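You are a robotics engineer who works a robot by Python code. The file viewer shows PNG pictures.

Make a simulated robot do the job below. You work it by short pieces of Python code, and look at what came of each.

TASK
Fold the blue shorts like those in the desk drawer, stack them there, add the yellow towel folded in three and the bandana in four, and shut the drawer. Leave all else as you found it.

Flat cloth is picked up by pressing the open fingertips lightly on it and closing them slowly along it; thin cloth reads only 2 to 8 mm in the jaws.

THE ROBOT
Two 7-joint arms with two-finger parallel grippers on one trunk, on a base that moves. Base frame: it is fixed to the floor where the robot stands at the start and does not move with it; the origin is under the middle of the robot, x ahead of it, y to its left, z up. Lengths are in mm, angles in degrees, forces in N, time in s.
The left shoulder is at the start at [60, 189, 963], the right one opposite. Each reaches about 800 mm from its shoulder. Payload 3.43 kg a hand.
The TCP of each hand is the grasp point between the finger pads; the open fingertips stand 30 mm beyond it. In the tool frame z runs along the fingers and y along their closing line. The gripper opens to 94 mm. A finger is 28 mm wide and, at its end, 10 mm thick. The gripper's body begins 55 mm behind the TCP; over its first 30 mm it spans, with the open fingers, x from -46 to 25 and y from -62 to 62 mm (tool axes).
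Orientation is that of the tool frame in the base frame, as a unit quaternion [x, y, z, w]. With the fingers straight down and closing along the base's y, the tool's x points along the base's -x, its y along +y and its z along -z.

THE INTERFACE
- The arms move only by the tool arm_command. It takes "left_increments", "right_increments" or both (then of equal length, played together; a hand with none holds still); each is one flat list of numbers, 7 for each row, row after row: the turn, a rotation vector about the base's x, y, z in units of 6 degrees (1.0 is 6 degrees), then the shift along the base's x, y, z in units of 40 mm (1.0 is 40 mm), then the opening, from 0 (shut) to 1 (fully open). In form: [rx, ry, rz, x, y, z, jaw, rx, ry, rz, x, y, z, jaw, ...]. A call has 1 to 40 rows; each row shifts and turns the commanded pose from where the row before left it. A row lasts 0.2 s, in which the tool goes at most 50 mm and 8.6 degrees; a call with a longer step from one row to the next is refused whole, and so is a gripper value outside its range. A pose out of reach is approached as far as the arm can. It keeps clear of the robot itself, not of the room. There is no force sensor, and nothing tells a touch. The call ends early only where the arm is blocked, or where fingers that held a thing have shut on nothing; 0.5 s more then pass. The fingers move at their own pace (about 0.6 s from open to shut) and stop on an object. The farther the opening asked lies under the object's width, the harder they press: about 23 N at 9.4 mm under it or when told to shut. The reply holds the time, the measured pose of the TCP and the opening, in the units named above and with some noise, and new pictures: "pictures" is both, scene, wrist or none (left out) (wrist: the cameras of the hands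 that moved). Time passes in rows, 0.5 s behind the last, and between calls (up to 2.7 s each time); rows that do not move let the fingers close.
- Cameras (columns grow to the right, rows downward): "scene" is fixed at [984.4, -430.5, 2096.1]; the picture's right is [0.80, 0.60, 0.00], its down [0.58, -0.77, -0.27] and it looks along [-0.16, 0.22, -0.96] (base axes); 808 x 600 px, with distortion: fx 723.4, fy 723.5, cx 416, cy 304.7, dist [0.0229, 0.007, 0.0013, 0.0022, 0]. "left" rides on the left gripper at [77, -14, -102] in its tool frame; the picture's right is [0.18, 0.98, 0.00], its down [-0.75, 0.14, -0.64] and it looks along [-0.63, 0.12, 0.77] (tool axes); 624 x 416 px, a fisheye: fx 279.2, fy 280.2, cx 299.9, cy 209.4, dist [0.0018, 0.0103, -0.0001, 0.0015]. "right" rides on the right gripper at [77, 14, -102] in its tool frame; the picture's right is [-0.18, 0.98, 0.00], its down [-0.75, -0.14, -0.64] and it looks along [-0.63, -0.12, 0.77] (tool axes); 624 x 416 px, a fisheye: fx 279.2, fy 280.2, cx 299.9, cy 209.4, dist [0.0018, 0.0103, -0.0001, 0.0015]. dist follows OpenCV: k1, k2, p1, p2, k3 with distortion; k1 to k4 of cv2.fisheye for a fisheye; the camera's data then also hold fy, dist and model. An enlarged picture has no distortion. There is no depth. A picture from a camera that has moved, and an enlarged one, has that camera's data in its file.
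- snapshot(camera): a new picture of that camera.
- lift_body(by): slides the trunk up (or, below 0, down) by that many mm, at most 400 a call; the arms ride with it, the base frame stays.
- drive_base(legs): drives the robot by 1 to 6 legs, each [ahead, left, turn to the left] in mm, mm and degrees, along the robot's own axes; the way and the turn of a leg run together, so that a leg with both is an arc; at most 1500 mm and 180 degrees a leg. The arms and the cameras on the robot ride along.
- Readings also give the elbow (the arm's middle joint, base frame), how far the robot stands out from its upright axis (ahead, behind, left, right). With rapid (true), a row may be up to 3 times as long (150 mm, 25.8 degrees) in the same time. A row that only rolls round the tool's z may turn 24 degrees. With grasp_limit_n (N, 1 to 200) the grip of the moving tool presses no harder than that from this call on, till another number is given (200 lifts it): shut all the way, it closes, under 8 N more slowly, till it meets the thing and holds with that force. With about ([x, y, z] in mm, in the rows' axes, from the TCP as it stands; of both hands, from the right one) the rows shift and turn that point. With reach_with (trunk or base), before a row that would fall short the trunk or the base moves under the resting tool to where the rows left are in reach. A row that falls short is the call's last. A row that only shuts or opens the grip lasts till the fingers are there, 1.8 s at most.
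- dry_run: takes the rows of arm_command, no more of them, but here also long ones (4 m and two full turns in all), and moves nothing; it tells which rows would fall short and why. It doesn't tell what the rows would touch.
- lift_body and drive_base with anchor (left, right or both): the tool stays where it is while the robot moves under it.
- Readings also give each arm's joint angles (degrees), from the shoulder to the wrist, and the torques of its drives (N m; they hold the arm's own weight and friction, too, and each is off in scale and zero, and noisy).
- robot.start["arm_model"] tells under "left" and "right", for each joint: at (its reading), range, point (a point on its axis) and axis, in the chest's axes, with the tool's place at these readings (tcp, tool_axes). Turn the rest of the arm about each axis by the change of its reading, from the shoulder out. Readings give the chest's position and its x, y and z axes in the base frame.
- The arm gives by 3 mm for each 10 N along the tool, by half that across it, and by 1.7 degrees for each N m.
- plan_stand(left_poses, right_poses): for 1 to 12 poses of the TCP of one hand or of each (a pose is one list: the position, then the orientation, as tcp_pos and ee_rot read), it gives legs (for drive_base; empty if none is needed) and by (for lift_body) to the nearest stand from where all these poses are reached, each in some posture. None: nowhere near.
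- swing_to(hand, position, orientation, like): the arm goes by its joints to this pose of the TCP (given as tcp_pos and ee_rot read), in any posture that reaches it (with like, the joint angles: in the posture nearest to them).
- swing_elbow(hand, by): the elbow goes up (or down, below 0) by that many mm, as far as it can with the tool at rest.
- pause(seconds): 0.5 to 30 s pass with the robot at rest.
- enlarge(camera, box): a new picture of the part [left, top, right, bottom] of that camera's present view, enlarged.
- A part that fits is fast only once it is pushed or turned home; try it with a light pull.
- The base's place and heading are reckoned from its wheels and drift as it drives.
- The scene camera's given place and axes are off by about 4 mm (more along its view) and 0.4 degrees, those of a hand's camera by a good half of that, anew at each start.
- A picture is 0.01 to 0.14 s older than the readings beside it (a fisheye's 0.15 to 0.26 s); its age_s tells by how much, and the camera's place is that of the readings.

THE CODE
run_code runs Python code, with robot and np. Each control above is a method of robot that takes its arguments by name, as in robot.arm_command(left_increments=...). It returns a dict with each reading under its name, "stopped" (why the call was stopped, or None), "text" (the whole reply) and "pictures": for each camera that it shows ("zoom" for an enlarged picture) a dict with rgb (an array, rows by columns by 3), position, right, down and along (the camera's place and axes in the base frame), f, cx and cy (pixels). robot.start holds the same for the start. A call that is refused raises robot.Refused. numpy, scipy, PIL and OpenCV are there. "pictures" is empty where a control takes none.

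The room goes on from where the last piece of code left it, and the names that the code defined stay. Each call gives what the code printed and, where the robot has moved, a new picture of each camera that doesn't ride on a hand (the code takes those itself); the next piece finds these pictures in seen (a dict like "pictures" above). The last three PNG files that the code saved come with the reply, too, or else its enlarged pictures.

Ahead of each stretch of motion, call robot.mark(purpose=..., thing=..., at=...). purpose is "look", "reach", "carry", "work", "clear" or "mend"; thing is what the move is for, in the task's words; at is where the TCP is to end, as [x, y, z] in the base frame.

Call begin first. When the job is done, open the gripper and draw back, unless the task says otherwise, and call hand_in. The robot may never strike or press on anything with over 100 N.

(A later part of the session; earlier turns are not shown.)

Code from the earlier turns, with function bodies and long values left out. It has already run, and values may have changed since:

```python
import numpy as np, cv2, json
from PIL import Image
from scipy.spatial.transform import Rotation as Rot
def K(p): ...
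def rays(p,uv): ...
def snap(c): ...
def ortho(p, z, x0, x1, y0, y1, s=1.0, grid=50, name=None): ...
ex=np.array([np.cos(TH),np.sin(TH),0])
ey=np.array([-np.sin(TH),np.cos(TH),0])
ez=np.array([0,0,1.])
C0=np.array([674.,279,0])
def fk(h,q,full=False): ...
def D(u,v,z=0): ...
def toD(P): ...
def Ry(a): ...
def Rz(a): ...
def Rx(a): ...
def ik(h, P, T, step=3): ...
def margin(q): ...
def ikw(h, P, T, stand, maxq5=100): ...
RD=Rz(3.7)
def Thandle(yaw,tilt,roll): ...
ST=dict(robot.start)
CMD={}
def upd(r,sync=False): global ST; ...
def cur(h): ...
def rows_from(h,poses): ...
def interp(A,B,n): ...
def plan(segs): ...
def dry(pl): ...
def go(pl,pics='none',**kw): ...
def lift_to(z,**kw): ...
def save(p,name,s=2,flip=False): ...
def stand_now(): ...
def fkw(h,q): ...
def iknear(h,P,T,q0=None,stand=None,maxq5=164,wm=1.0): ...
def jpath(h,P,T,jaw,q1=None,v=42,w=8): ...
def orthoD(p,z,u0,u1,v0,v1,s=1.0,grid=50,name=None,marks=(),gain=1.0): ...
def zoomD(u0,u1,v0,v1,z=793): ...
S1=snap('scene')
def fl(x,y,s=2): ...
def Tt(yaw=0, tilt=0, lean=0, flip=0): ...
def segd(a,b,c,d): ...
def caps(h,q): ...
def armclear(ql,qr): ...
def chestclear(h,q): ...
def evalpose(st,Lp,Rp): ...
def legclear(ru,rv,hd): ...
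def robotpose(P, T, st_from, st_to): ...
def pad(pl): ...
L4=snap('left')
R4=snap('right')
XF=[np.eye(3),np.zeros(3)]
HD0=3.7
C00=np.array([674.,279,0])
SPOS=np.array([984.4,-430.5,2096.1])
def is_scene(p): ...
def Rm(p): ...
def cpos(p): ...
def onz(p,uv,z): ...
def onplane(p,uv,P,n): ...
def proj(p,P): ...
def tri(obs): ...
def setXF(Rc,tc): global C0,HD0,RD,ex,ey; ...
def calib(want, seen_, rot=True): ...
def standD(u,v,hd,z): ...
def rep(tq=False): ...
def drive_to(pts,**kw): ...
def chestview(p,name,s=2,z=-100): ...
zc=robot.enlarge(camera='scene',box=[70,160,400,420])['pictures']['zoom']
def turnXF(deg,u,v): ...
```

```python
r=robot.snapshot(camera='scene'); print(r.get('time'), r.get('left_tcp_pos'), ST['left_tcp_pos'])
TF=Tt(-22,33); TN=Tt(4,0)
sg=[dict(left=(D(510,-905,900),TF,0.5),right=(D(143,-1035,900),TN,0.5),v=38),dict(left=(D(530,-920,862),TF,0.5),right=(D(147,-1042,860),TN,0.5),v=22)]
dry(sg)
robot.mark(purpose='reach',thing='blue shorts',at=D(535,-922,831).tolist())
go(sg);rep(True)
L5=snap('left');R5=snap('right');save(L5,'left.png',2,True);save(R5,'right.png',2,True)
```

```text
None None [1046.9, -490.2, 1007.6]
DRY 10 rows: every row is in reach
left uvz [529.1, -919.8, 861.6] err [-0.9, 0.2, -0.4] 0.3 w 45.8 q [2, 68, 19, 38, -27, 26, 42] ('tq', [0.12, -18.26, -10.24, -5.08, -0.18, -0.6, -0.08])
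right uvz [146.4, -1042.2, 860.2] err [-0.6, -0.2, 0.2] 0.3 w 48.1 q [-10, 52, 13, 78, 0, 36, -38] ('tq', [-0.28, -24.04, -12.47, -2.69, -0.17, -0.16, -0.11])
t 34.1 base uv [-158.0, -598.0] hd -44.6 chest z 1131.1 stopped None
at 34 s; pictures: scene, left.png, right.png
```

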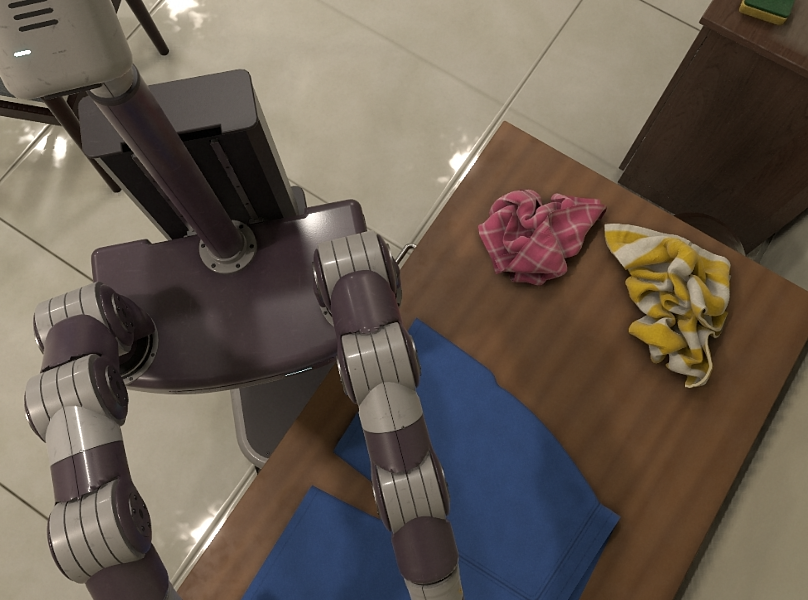

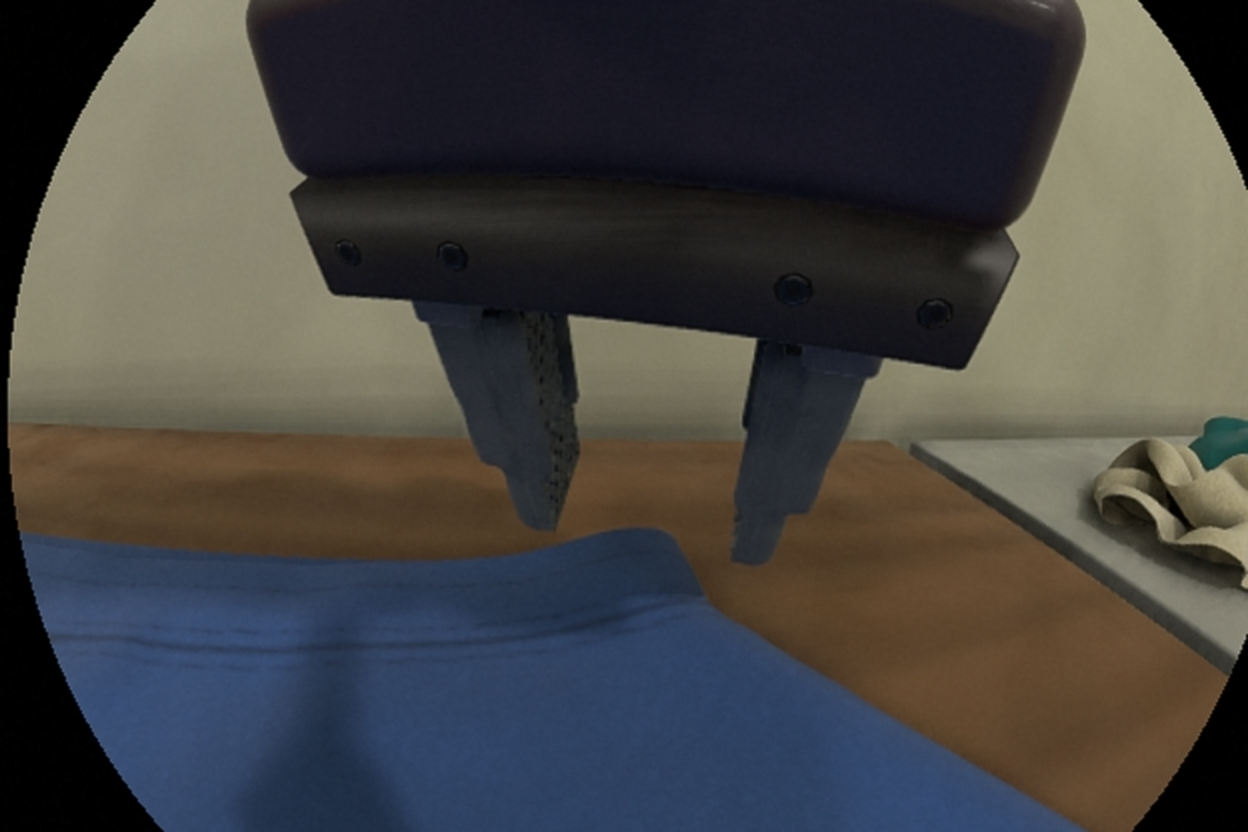

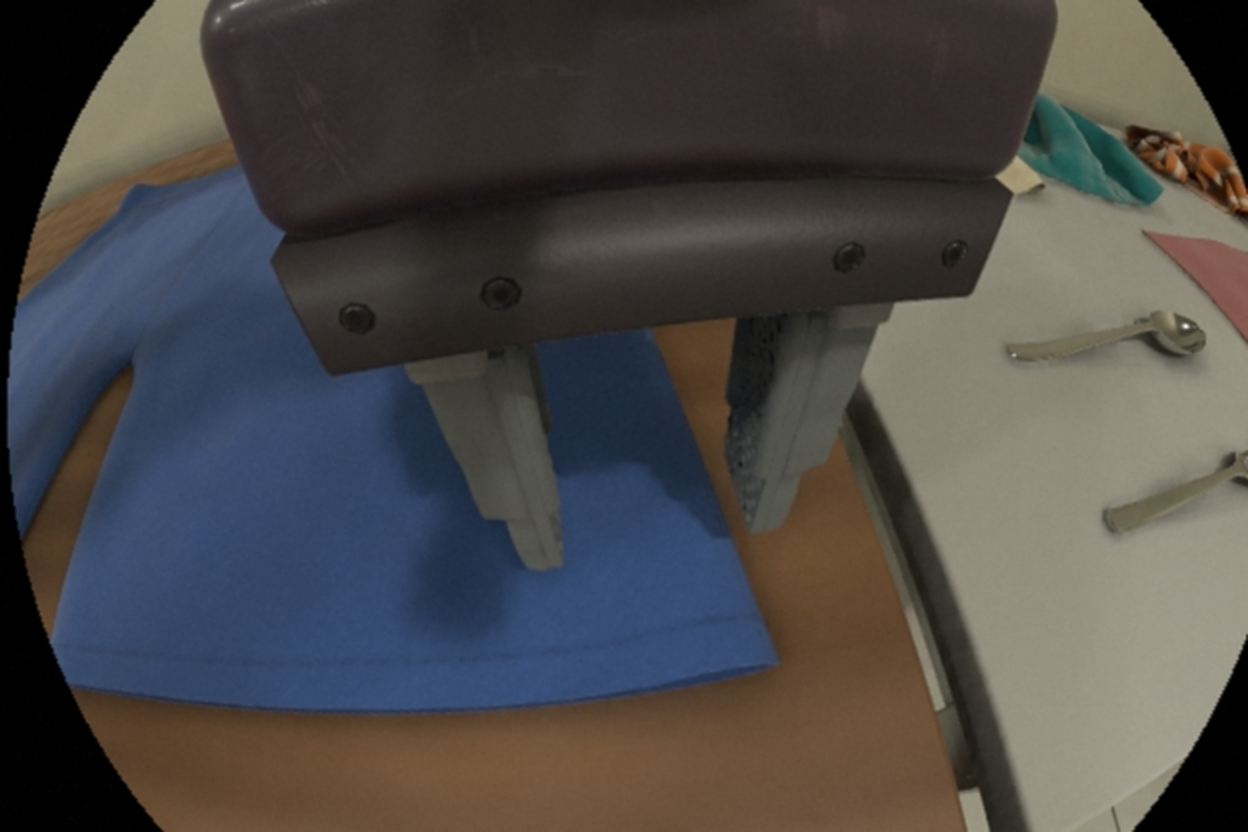

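```python
X,e=tri([(R4,fl(801,642)),(R5,fl(778,664))]);print('hem corner',toD(X).round(1),e)
X,e=tri([(R4,fl(304,472)),(R5,fl(132,360))]);print('crotch',toD(X).round(1),e)
X,e=tri([(R4,fl(938,441)),(R5,fl(1008,352))]);print('spoon',toD(X).round(1),e)
for z in (796,800,805):
    print(z,'R',toD(onz(R5,[fl(*p) for p in [(778,664),(736,545),(700,450),(655,335)]],z)).round()[:,:2].tolist())
    print(z,'L',toD(onz(L5,[fl(*p) for p in [(708,600),(760,636),(900,720),(1090,830),(340,650)]],z)).round()[:,:2].tolist())
for z in (810,820): print(z,toD(onz(L5,[fl(*p) for p in [(668,533),(635,528)]],z)).round()[:,:2].tolist())
def tips(h,P=None,T=None,w=None):
    if P is None: P,T=cur(h)
    w=ST[h+'_grip_width'] if w is None else w
    return np.array([P+T@np.array([x,s*w/2,30]) for s in (1,-1) for x in (13,-13)])
print('L tips',toD(tips('left')).round().tolist(),proj(L5,tips('left')).round().tolist(),fl(556,531),fl(733,561))
print('R tips',toD(tips('right')).round().tolist(),proj(R5,tips('right')).round().tolist(),fl(563,566),fl(750,531))
```

```text
hem corner [  104.1 -1077.4   793.1] [0.2, 0.2]
crotch [ 270.7 -756.4  805.2] [0.8, 0.8]
spoon [  221.1 -1232.2   798.6] [0.1, 0.1]
796 R [[103.0, -1077.0], [146.0, -1072.0], [185.0, -1066.0], [249.0, -1058.0]]
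796 L [[551.0, -953.0], [530.0, -963.0], [486.0, -987.0], [431.0, -1015.0], [530.0, -839.0]]
800 R [[103.0, -1076.0], [144.0, -1071.0], [183.0, -1065.0], [245.0, -1057.0]]
800 L [[546.0, -950.0], [526.0, -960.0], [483.0, -984.0], [430.0, -1010.0], [526.0, -841.0]]
805 R [[101.0, -1074.0], [141.0, -1070.0], [179.0, -1064.0], [239.0, -1056.0]]
805 L [[539.0, -947.0], [520.0, -957.0], [480.0, -979.0], [429.0, -1004.0], [521.0, -843.0]]
810 [[572.0, -943.0], [576.0, -932.0]]
820 [[555.0, -937.0], [559.0, -928.0]]
L tips [[543.0, -900.0, 829.0], [563.0, -909.0, 844.0], [526.0, -943.0, 829.0], [546.0, -951.0, 844.0]] [[347.0, 151.0], [335.0, 189.0], [262.0, 136.0], [257.0, 177.0]] (345.25, 149.75) (256.75, 134.75)
R tips [[132.0, -1019.0, 830.0], [158.0, -1017.0, 830.0], [135.0, -1067.0, 830.0], [161.0, -1065.0, 830.0]] [[340.0, 137.0], [345.0, 178.0], [251.0, 152.0], [263.0, 190.0]] (341.75, 132.25) (248.25, 149.75)
at 34 s; pictures: none, as the robot has not moved
```

```python
def jac(h):
    q=np.array(ST[h+'_joint angles'],float); P,T=fkw(h,q); J=[]
    for i in range(7):
        d=q.copy(); d[i]+=0.1; J.append((fkw(h,d)[0]-P)/np.radians(0.1)/1000)
    return np.array(J)
def show(h): print('  ',h,'z',ST[h+'_tcp_pos'][2],'cmd',round(CMD[h][0][2],1),'tq',ST[h+'_joint torques'][1:6])
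go([dict(left=(D(531,-921,838),TF,0.5),right=(D(147,-1039,836),TN,0.5),v=14),dict(left=(D(531,-921,830),TF,0.5),right=(D(147,-1039,828),TN,0.5),v=8)])
show('left');show('right')
print(jac('left')[:,2].round(2),jac('right')[:,2].round(2))
L6=snap('left');R6=snap('right');save(L6,'left.png',2,True);save(R6,'right.png',2,True)
```

```text
left z 833.4 cmd 830.0 tq [-14.0, -7.4, -3.21, 0.21, -0.05]
   right z 831.5 cmd 828.0 tq [-18.26, -9.6, -2.09, -0.2, -0.4]
[-0.   -0.66 -0.5  -0.35 -0.03 -0.08  0.  ] [ 0.   -0.47 -0.34 -0.18  0.    0.   -0.  ]
at 35 s; pictures: scene, left.png, right.png
```

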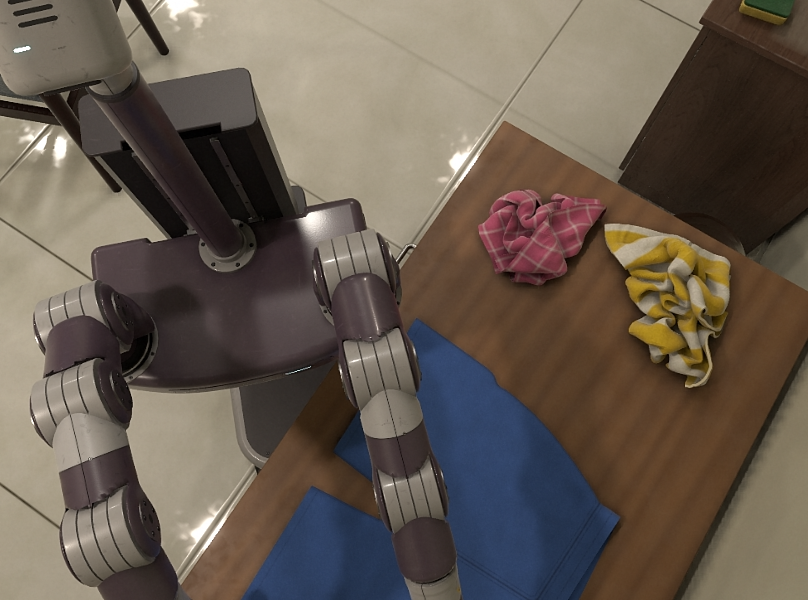

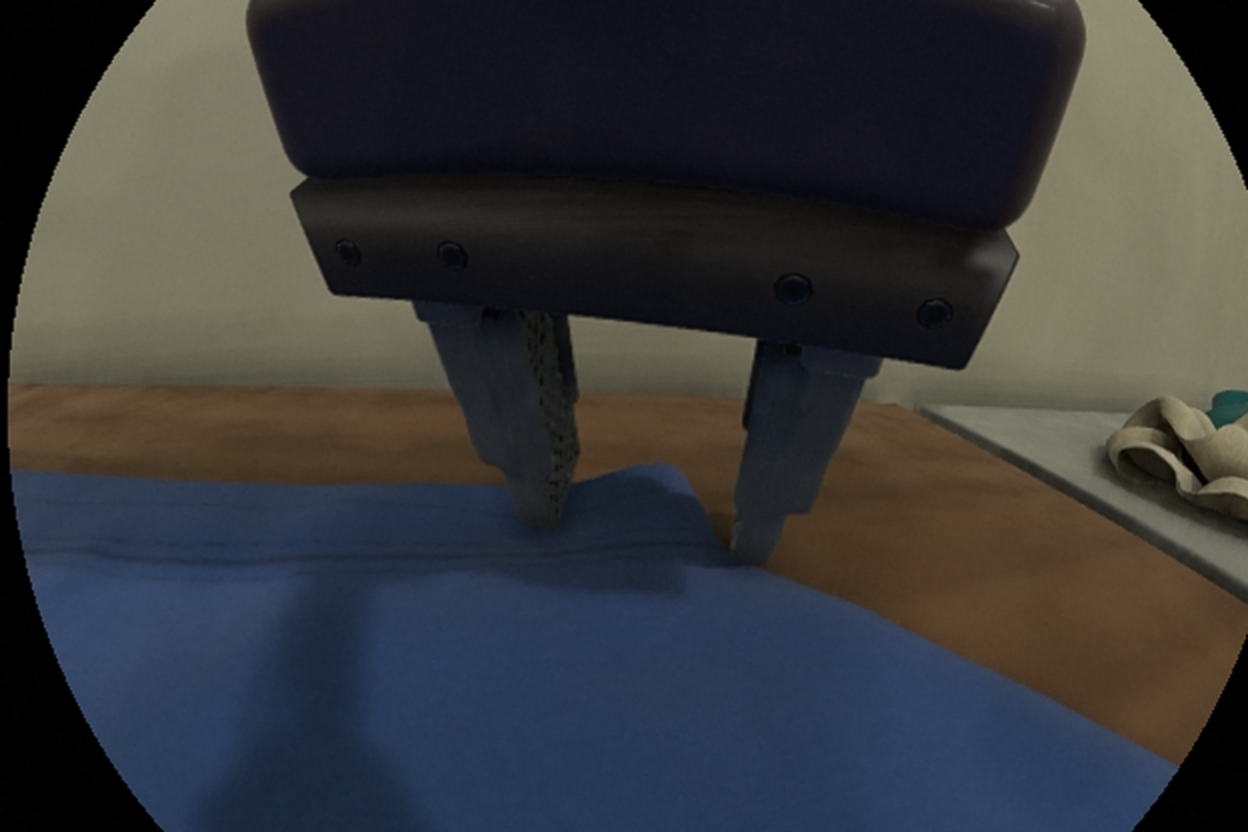

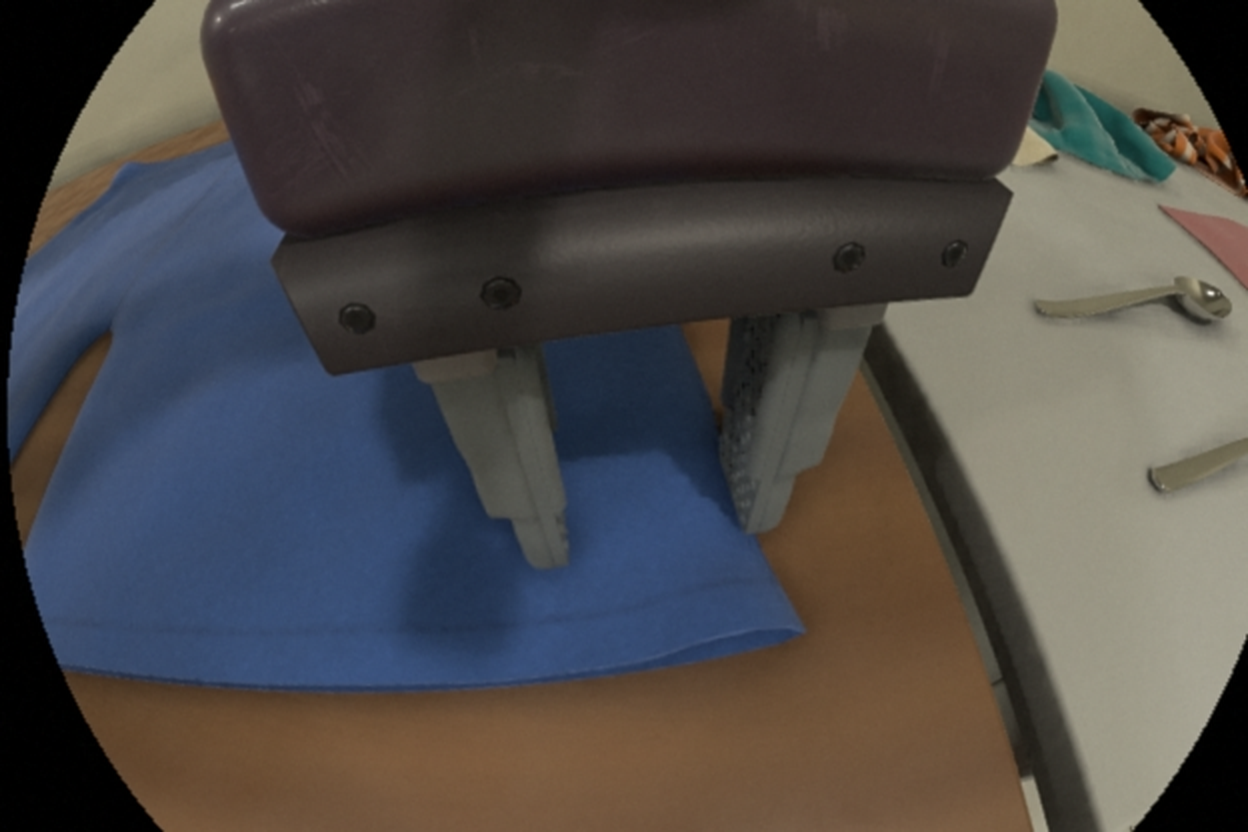

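```python
PL=CMD['left'][0]+TF[:,1]*8+ez*1.0; PR=CMD['right'][0]+TN[:,1]*8+ez*1.0
robot.mark(purpose='work',thing='blue shorts',at=PL.tolist())
go([dict(left=(PL,TF,0.0),right=(PR,TN,0.0),n=8),dict(left=(None,None,0),right=(None,None,0),n=1)]);rep();show('left');show('right')
L6=snap('left');R6=snap('right');save(L6,'left.png',2,True);save(R6,'right.png',2,True)
```

```text
left uvz [533.0, -915.9, 833.8] err [-1.0, -2.4, 2.8] 0.4 w 7.8 q [3, 74, 17, 35, -26, 24, 40] 
right uvz [146.6, -1032.3, 831.5] err [0.1, -1.2, 2.5] 0.4 w 7.5 q [-11, 55, 15, 78, 0, 32, -37] 
t 37.2 base uv [-158.0, -598.0] hd -44.6 chest z 1131.3 stopped None
   left z 833.8 cmd 831.0 tq [-15.48, -7.5, -2.63, -0.24, 0.08]
   right z 831.5 cmd 829.0 tq [-19.31, -8.53, -1.22, -0.08, 0.2]
at 37 s; pictures: scene, left.png, right.png
```

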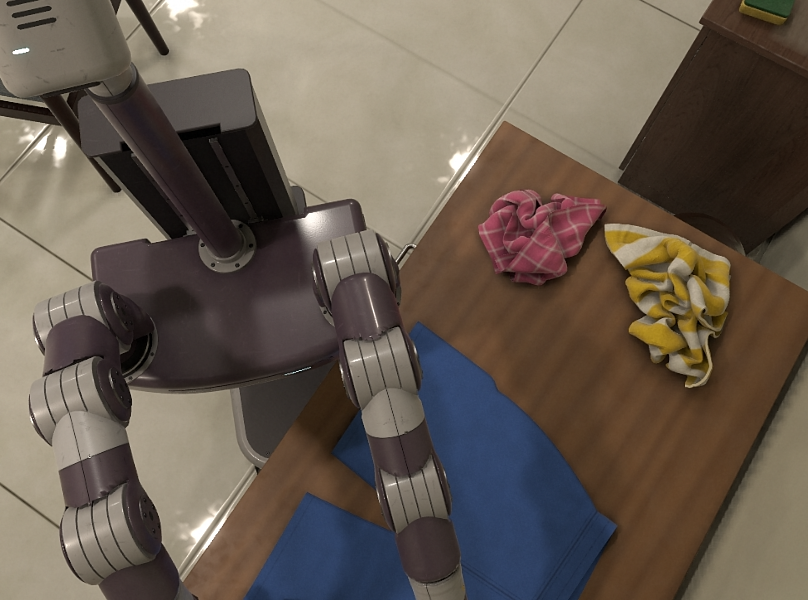

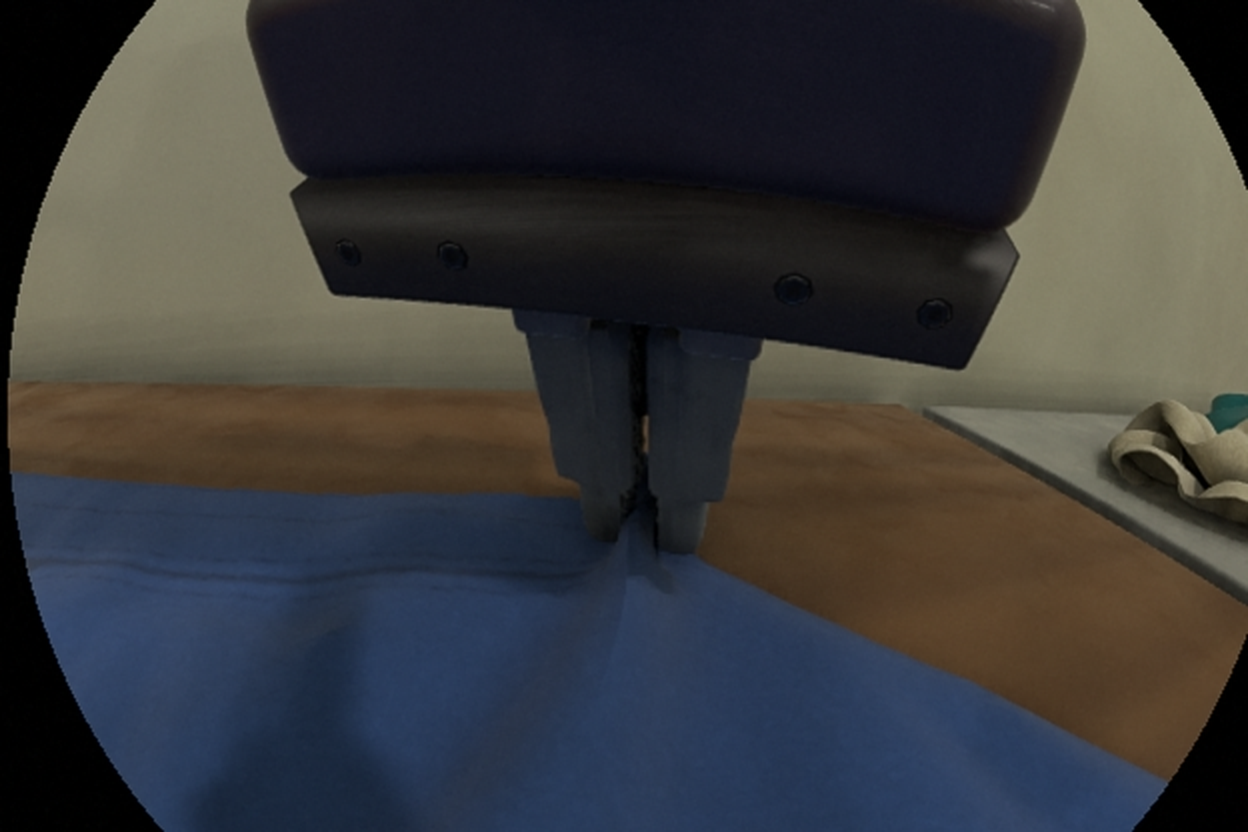

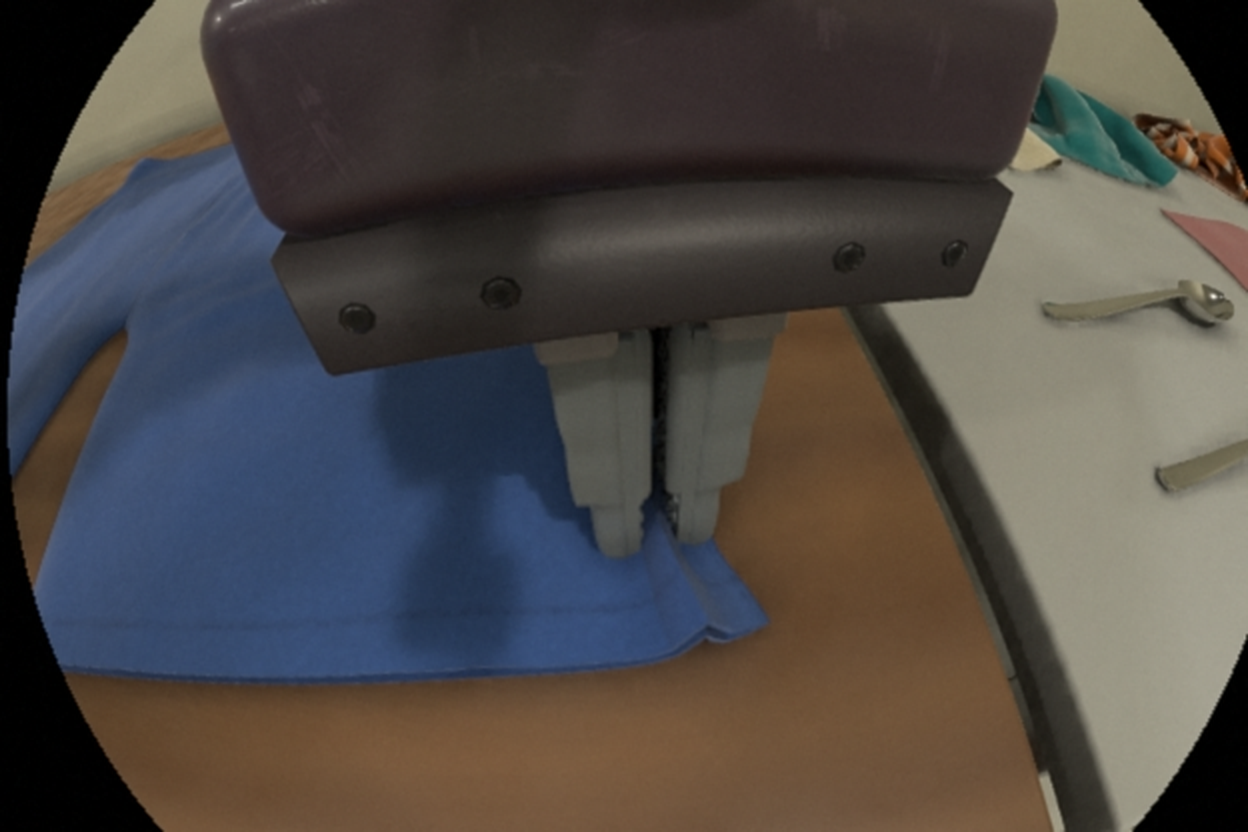

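```python
S3=snap('scene')
orthoD(S3,801,0,700,-1100,-300,s=1.4,name='o.png')
sg=[dict(left=(D(534,-908,855),None,0),right=(D(146,-1020,868),None,0),v=14),
    dict(left=(D(536,-897,888),None,0),right=(D(143,-975,955),None,0),v=26),
    dict(left=(D(535,-880,916),None,0),right=(D(139,-898,1018),None,0),v=28)]
dry(sg)
for rv in (-338,-318,-298):
    st=standD(-158,rv,-44.6,1131)
    print(rv,legclear(-158,rv,-44.6),[np.round(evalpose(st,(D(535,-598,846),Tt(-22,33,-15)),(D(129,vv,zz_),Tt(4,0,ln))) or 0).tolist() for vv,zz_,ln in [(-600,980,0),(-550,920,-8),(-508,845,0),(-508,845,-20)]])
robot.mark(purpose='work',thing='blue shorts',at=D(535,-598,846).tolist())
go(sg);rep()
L6=snap('left');R6=snap('right');save(L6,'left.png',2,True);save(R6,'right.png',2,True)
```

```text
DRY 11 rows: every row is in reach
-338 101.0036836186427 [[16.0, 131.0, 152.0], [27.0, 84.0, 97.0], [37.0, 82.0, 74.0], [26.0, 31.0, 50.0]]
-318 86.76316269882273 [[16.0, 139.0, 163.0], [27.0, 87.0, 108.0], [37.0, 93.0, 88.0], [26.0, 42.0, 61.0]]
-298 72.52264177900281 [[16.0, 147.0, 178.0], [28.0, 92.0, 121.0], [37.0, 96.0, 109.0], [29.0, 44.0, 78.0]]
left uvz [534.4, -879.8, 915.9] err [-0.6, 0.2, -0.1] 0.3 w 4.4 q [6, 54, 23, 50, -23, 23, 36] 
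right uvz [137.7, -898.1, 1018.0] err [-1.3, -0.1, 0.0] 0.4 w 6.8 q [-27, 23, 12, 99, 0, 46, -21] 
t 39.9 base uv [-158.0, -598.0] hd -44.6 chest z 1131.2 stopped None
at 40 s; pictures: scene, o.png, left.png, right.png
```

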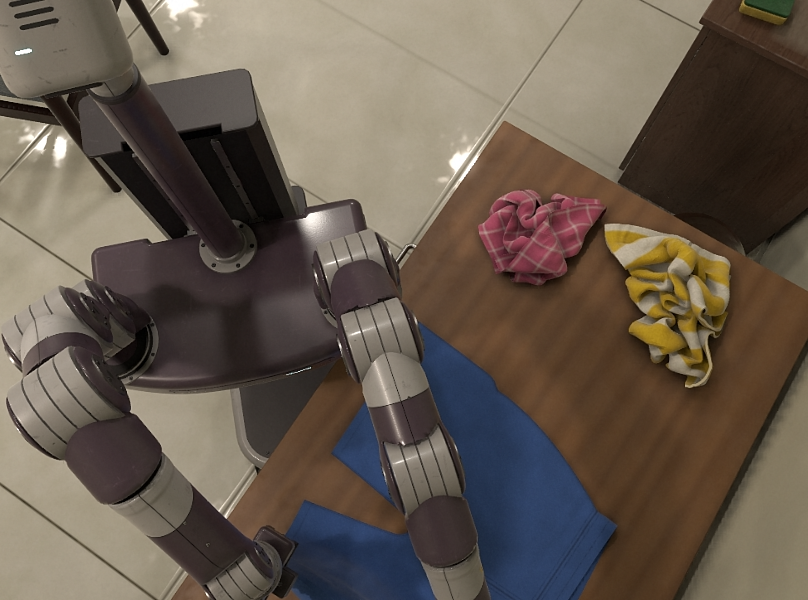

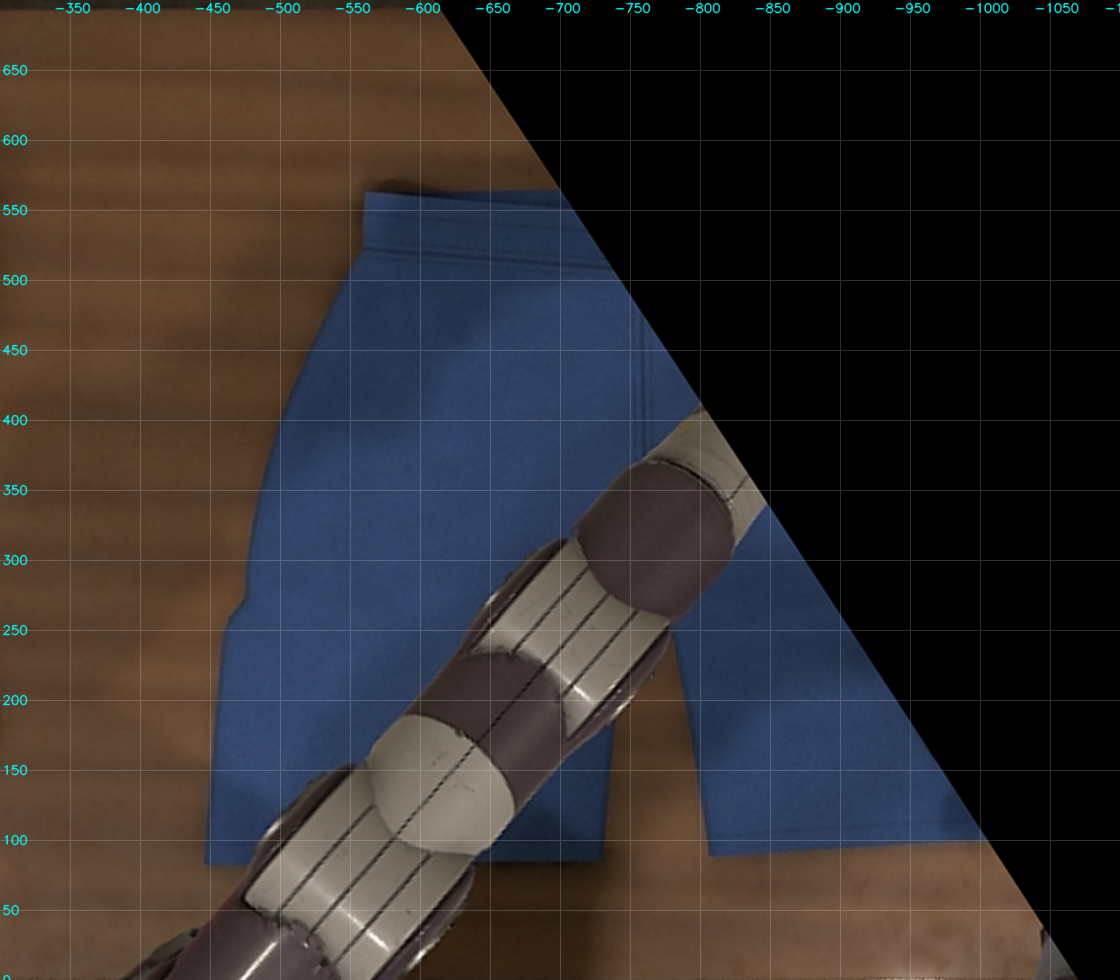

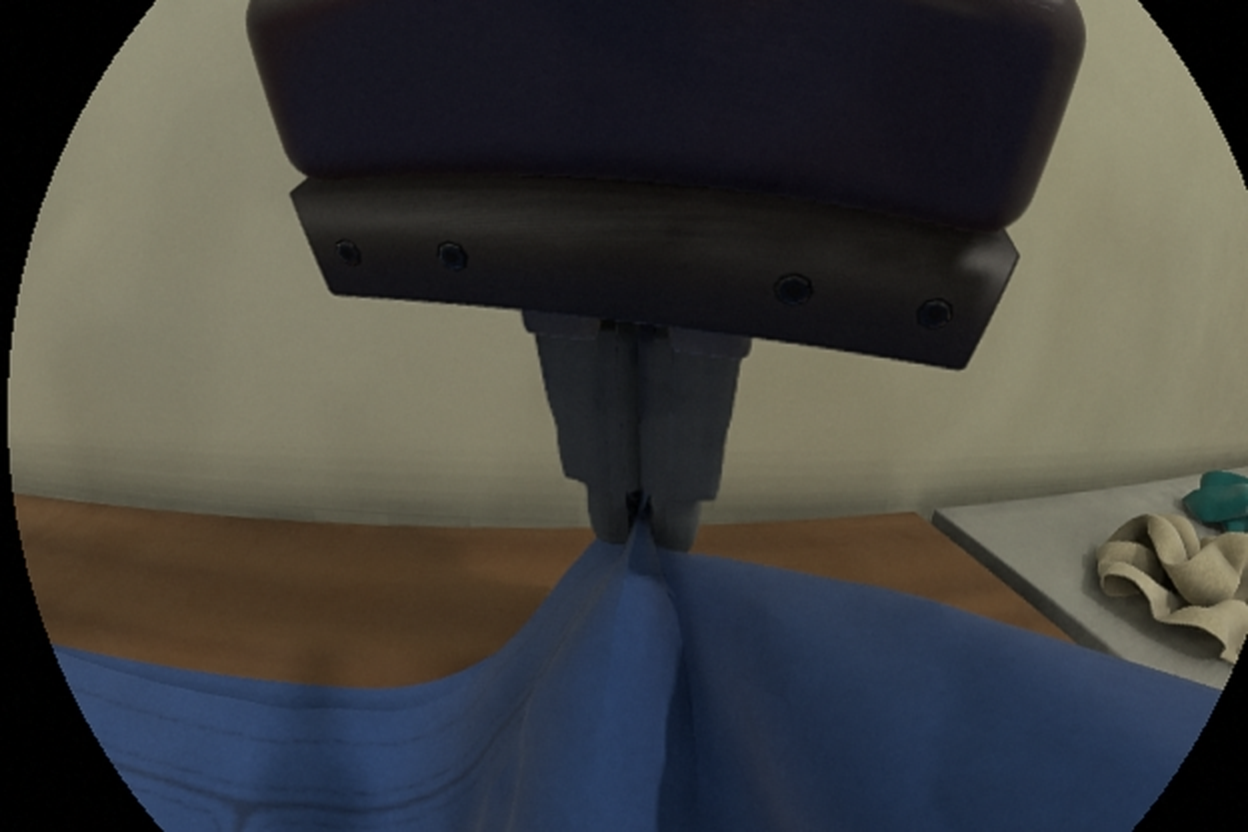

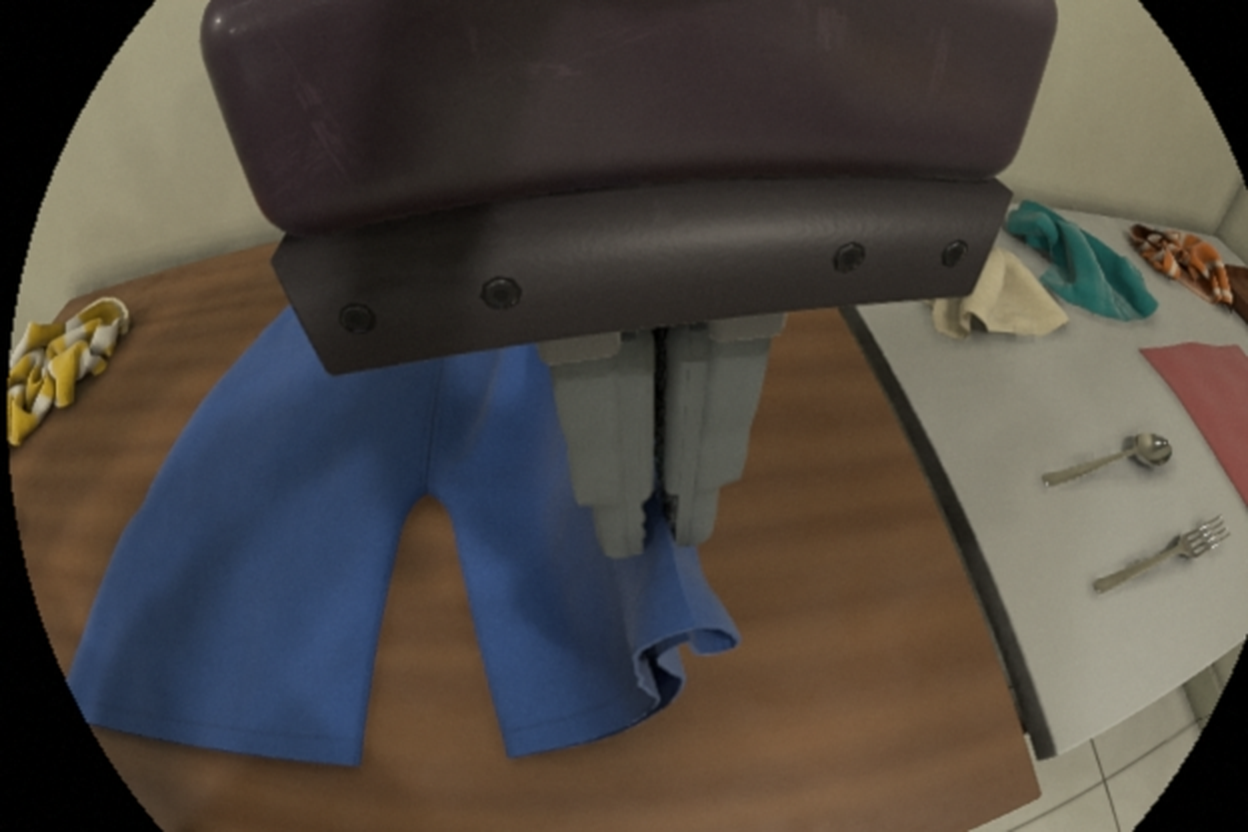

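```python
drive_to([(-158,-333,None)]);rep()
L7=snap('left');R7=snap('right');save(L7,'left.png',2,True);save(R7,'right.png',2,True)
zc2=robot.enlarge(camera='scene',box=[130,40,460,300])['pictures']['zoom']
CV=chestview(zc2,'a.png')
```

```text
left uvz [532.7, -620.9, 915.3] err [0.0, 0.0, 0.0] 0.0 w 4.4 q [6, 54, 23, 50, -23, 23, 36] 
right uvz [136.1, -637.1, 1017.7] err [0.0, 0.0, 0.0] 0.0 w 6.8 q [-27, 23, 12, 99, 0, 46, -21] 
t 43.0 base uv [-158.0, -337.0] hd -45.0 chest z 1131.1 stopped None
at 43 s; pictures: scene, left.png, right.png, a.png
```

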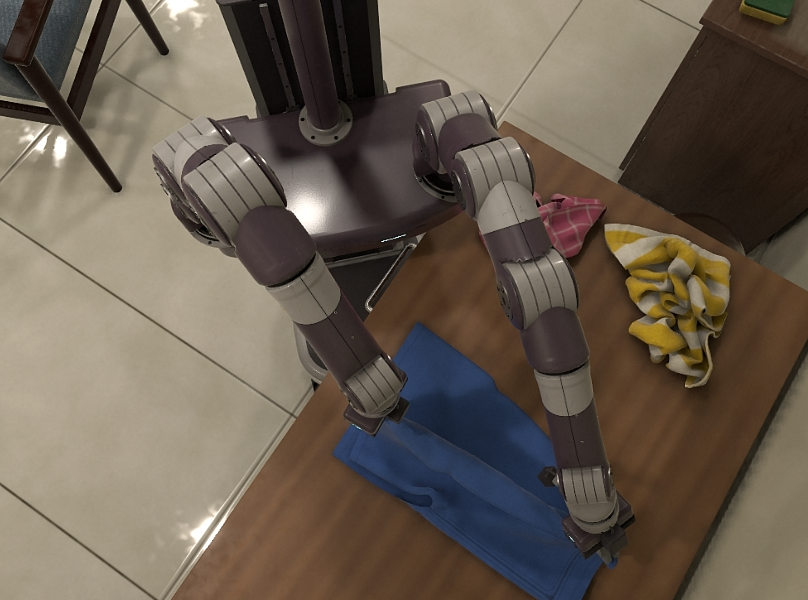

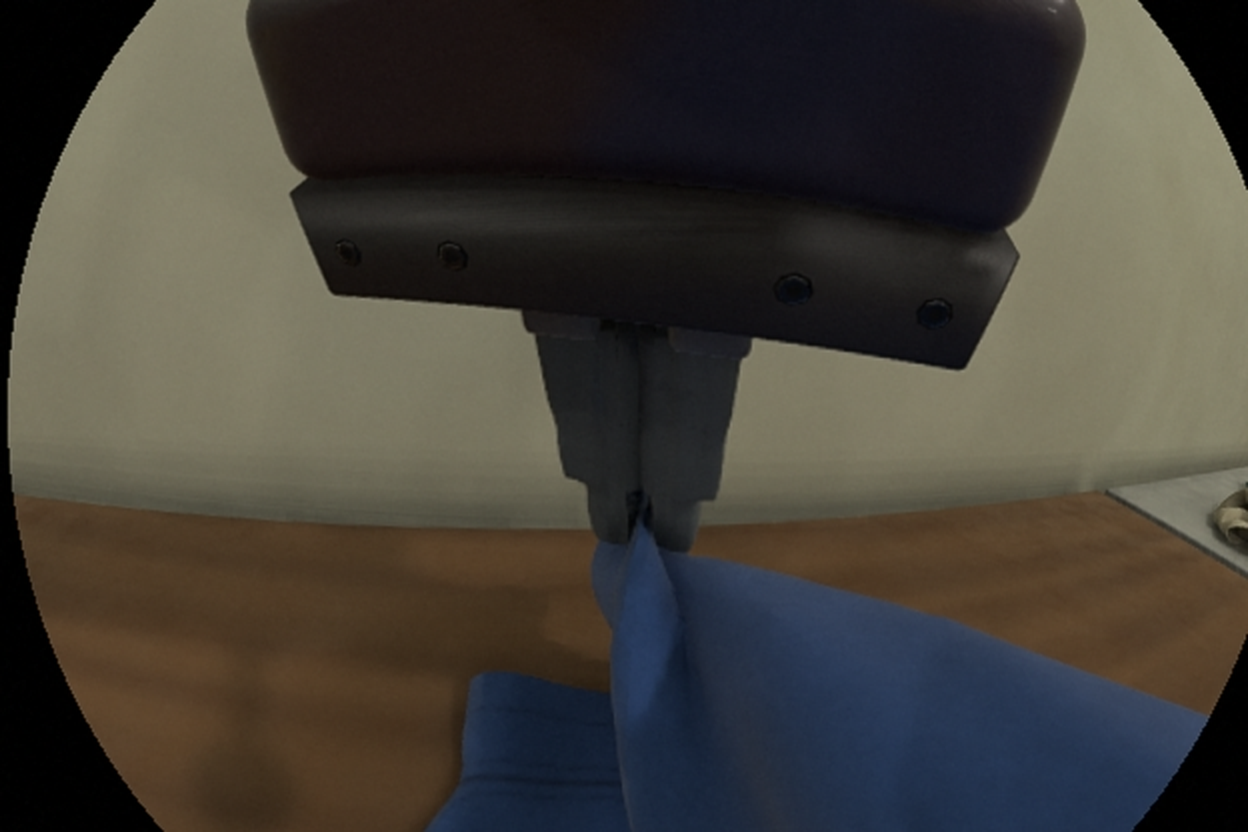

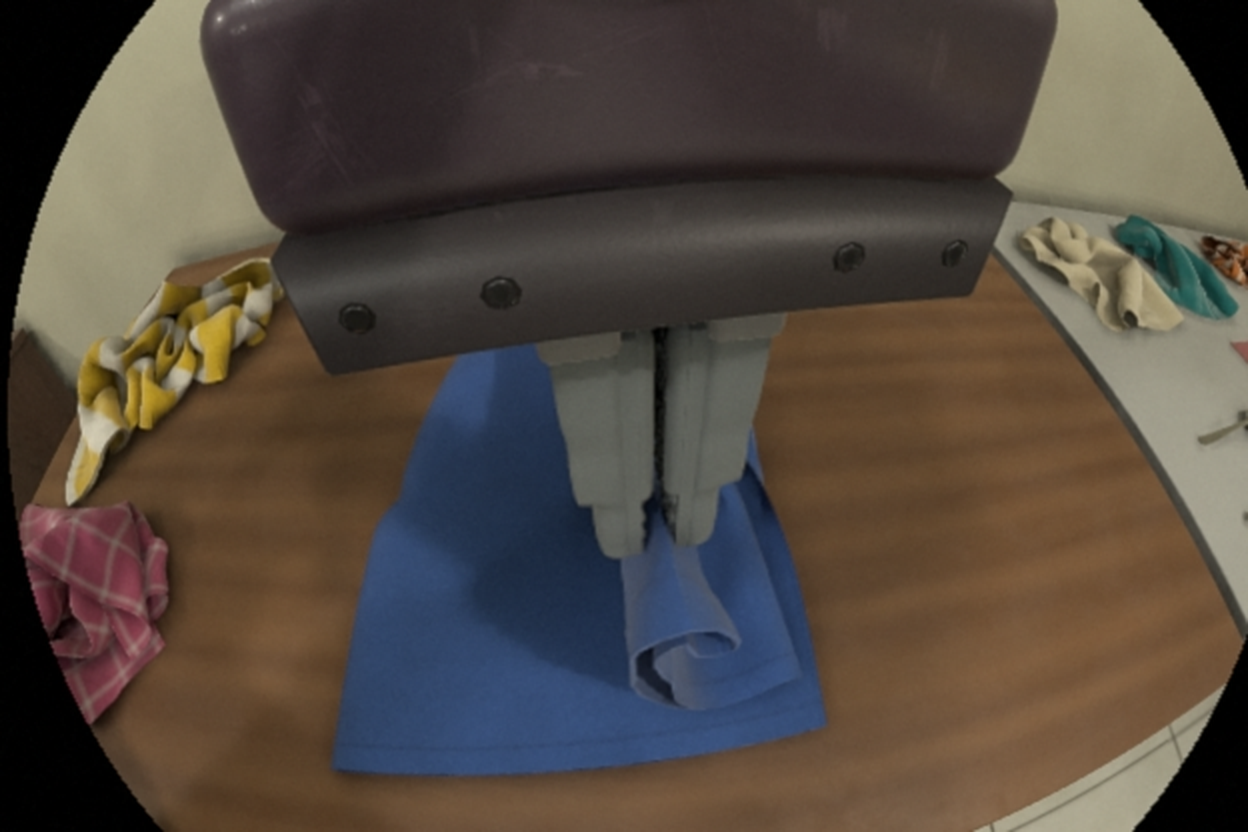

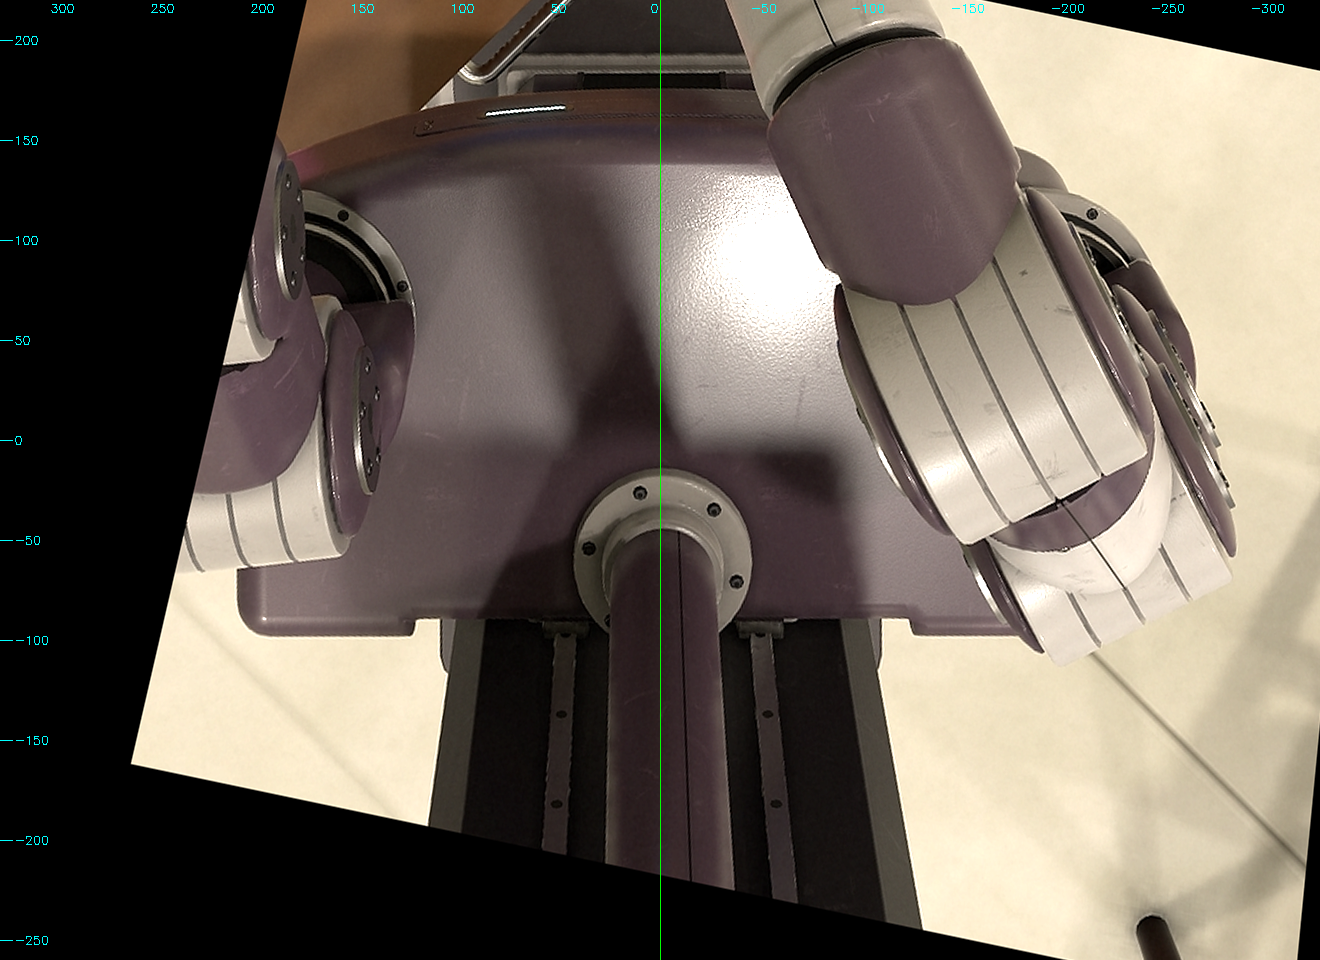

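```python
REF=CV; 
print('R',toD(onz(R7,[fl(*p) for p in [(333,769),(826,724),(350,650),(400,502)]],799)).round()[:,:2].tolist())
print('L',toD(onz(L7,[fl(*p) for p in [(463,785),(428,830)]],801)).round()[:,:2].tolist(),toD(onz(L7,[fl(478,675)],815)).round())
z1=robot.enlarge(camera='scene',box=[310,300,660,600])['pictures']['zoom'];Image.fromarray(np.clip(z1['rgb']*1.5,0,255).astype(np.uint8)).resize((1212,int(z1['rgb'].shape[0]*1212/z1['rgb'].shape[1]))).save('a.png')
orthoD(z1,801,0,700,-900,-350,s=1.4,name='o.png',gain=1.4);
```

```text
R [[79.0, -447.0], [85.0, -733.0], [156.0, -453.0], [264.0, -477.0]]
L [[522.0, -572.0], [505.0, -561.0]] [ 560. -578.  815.]
at 43 s; pictures: a.png, o.png
```

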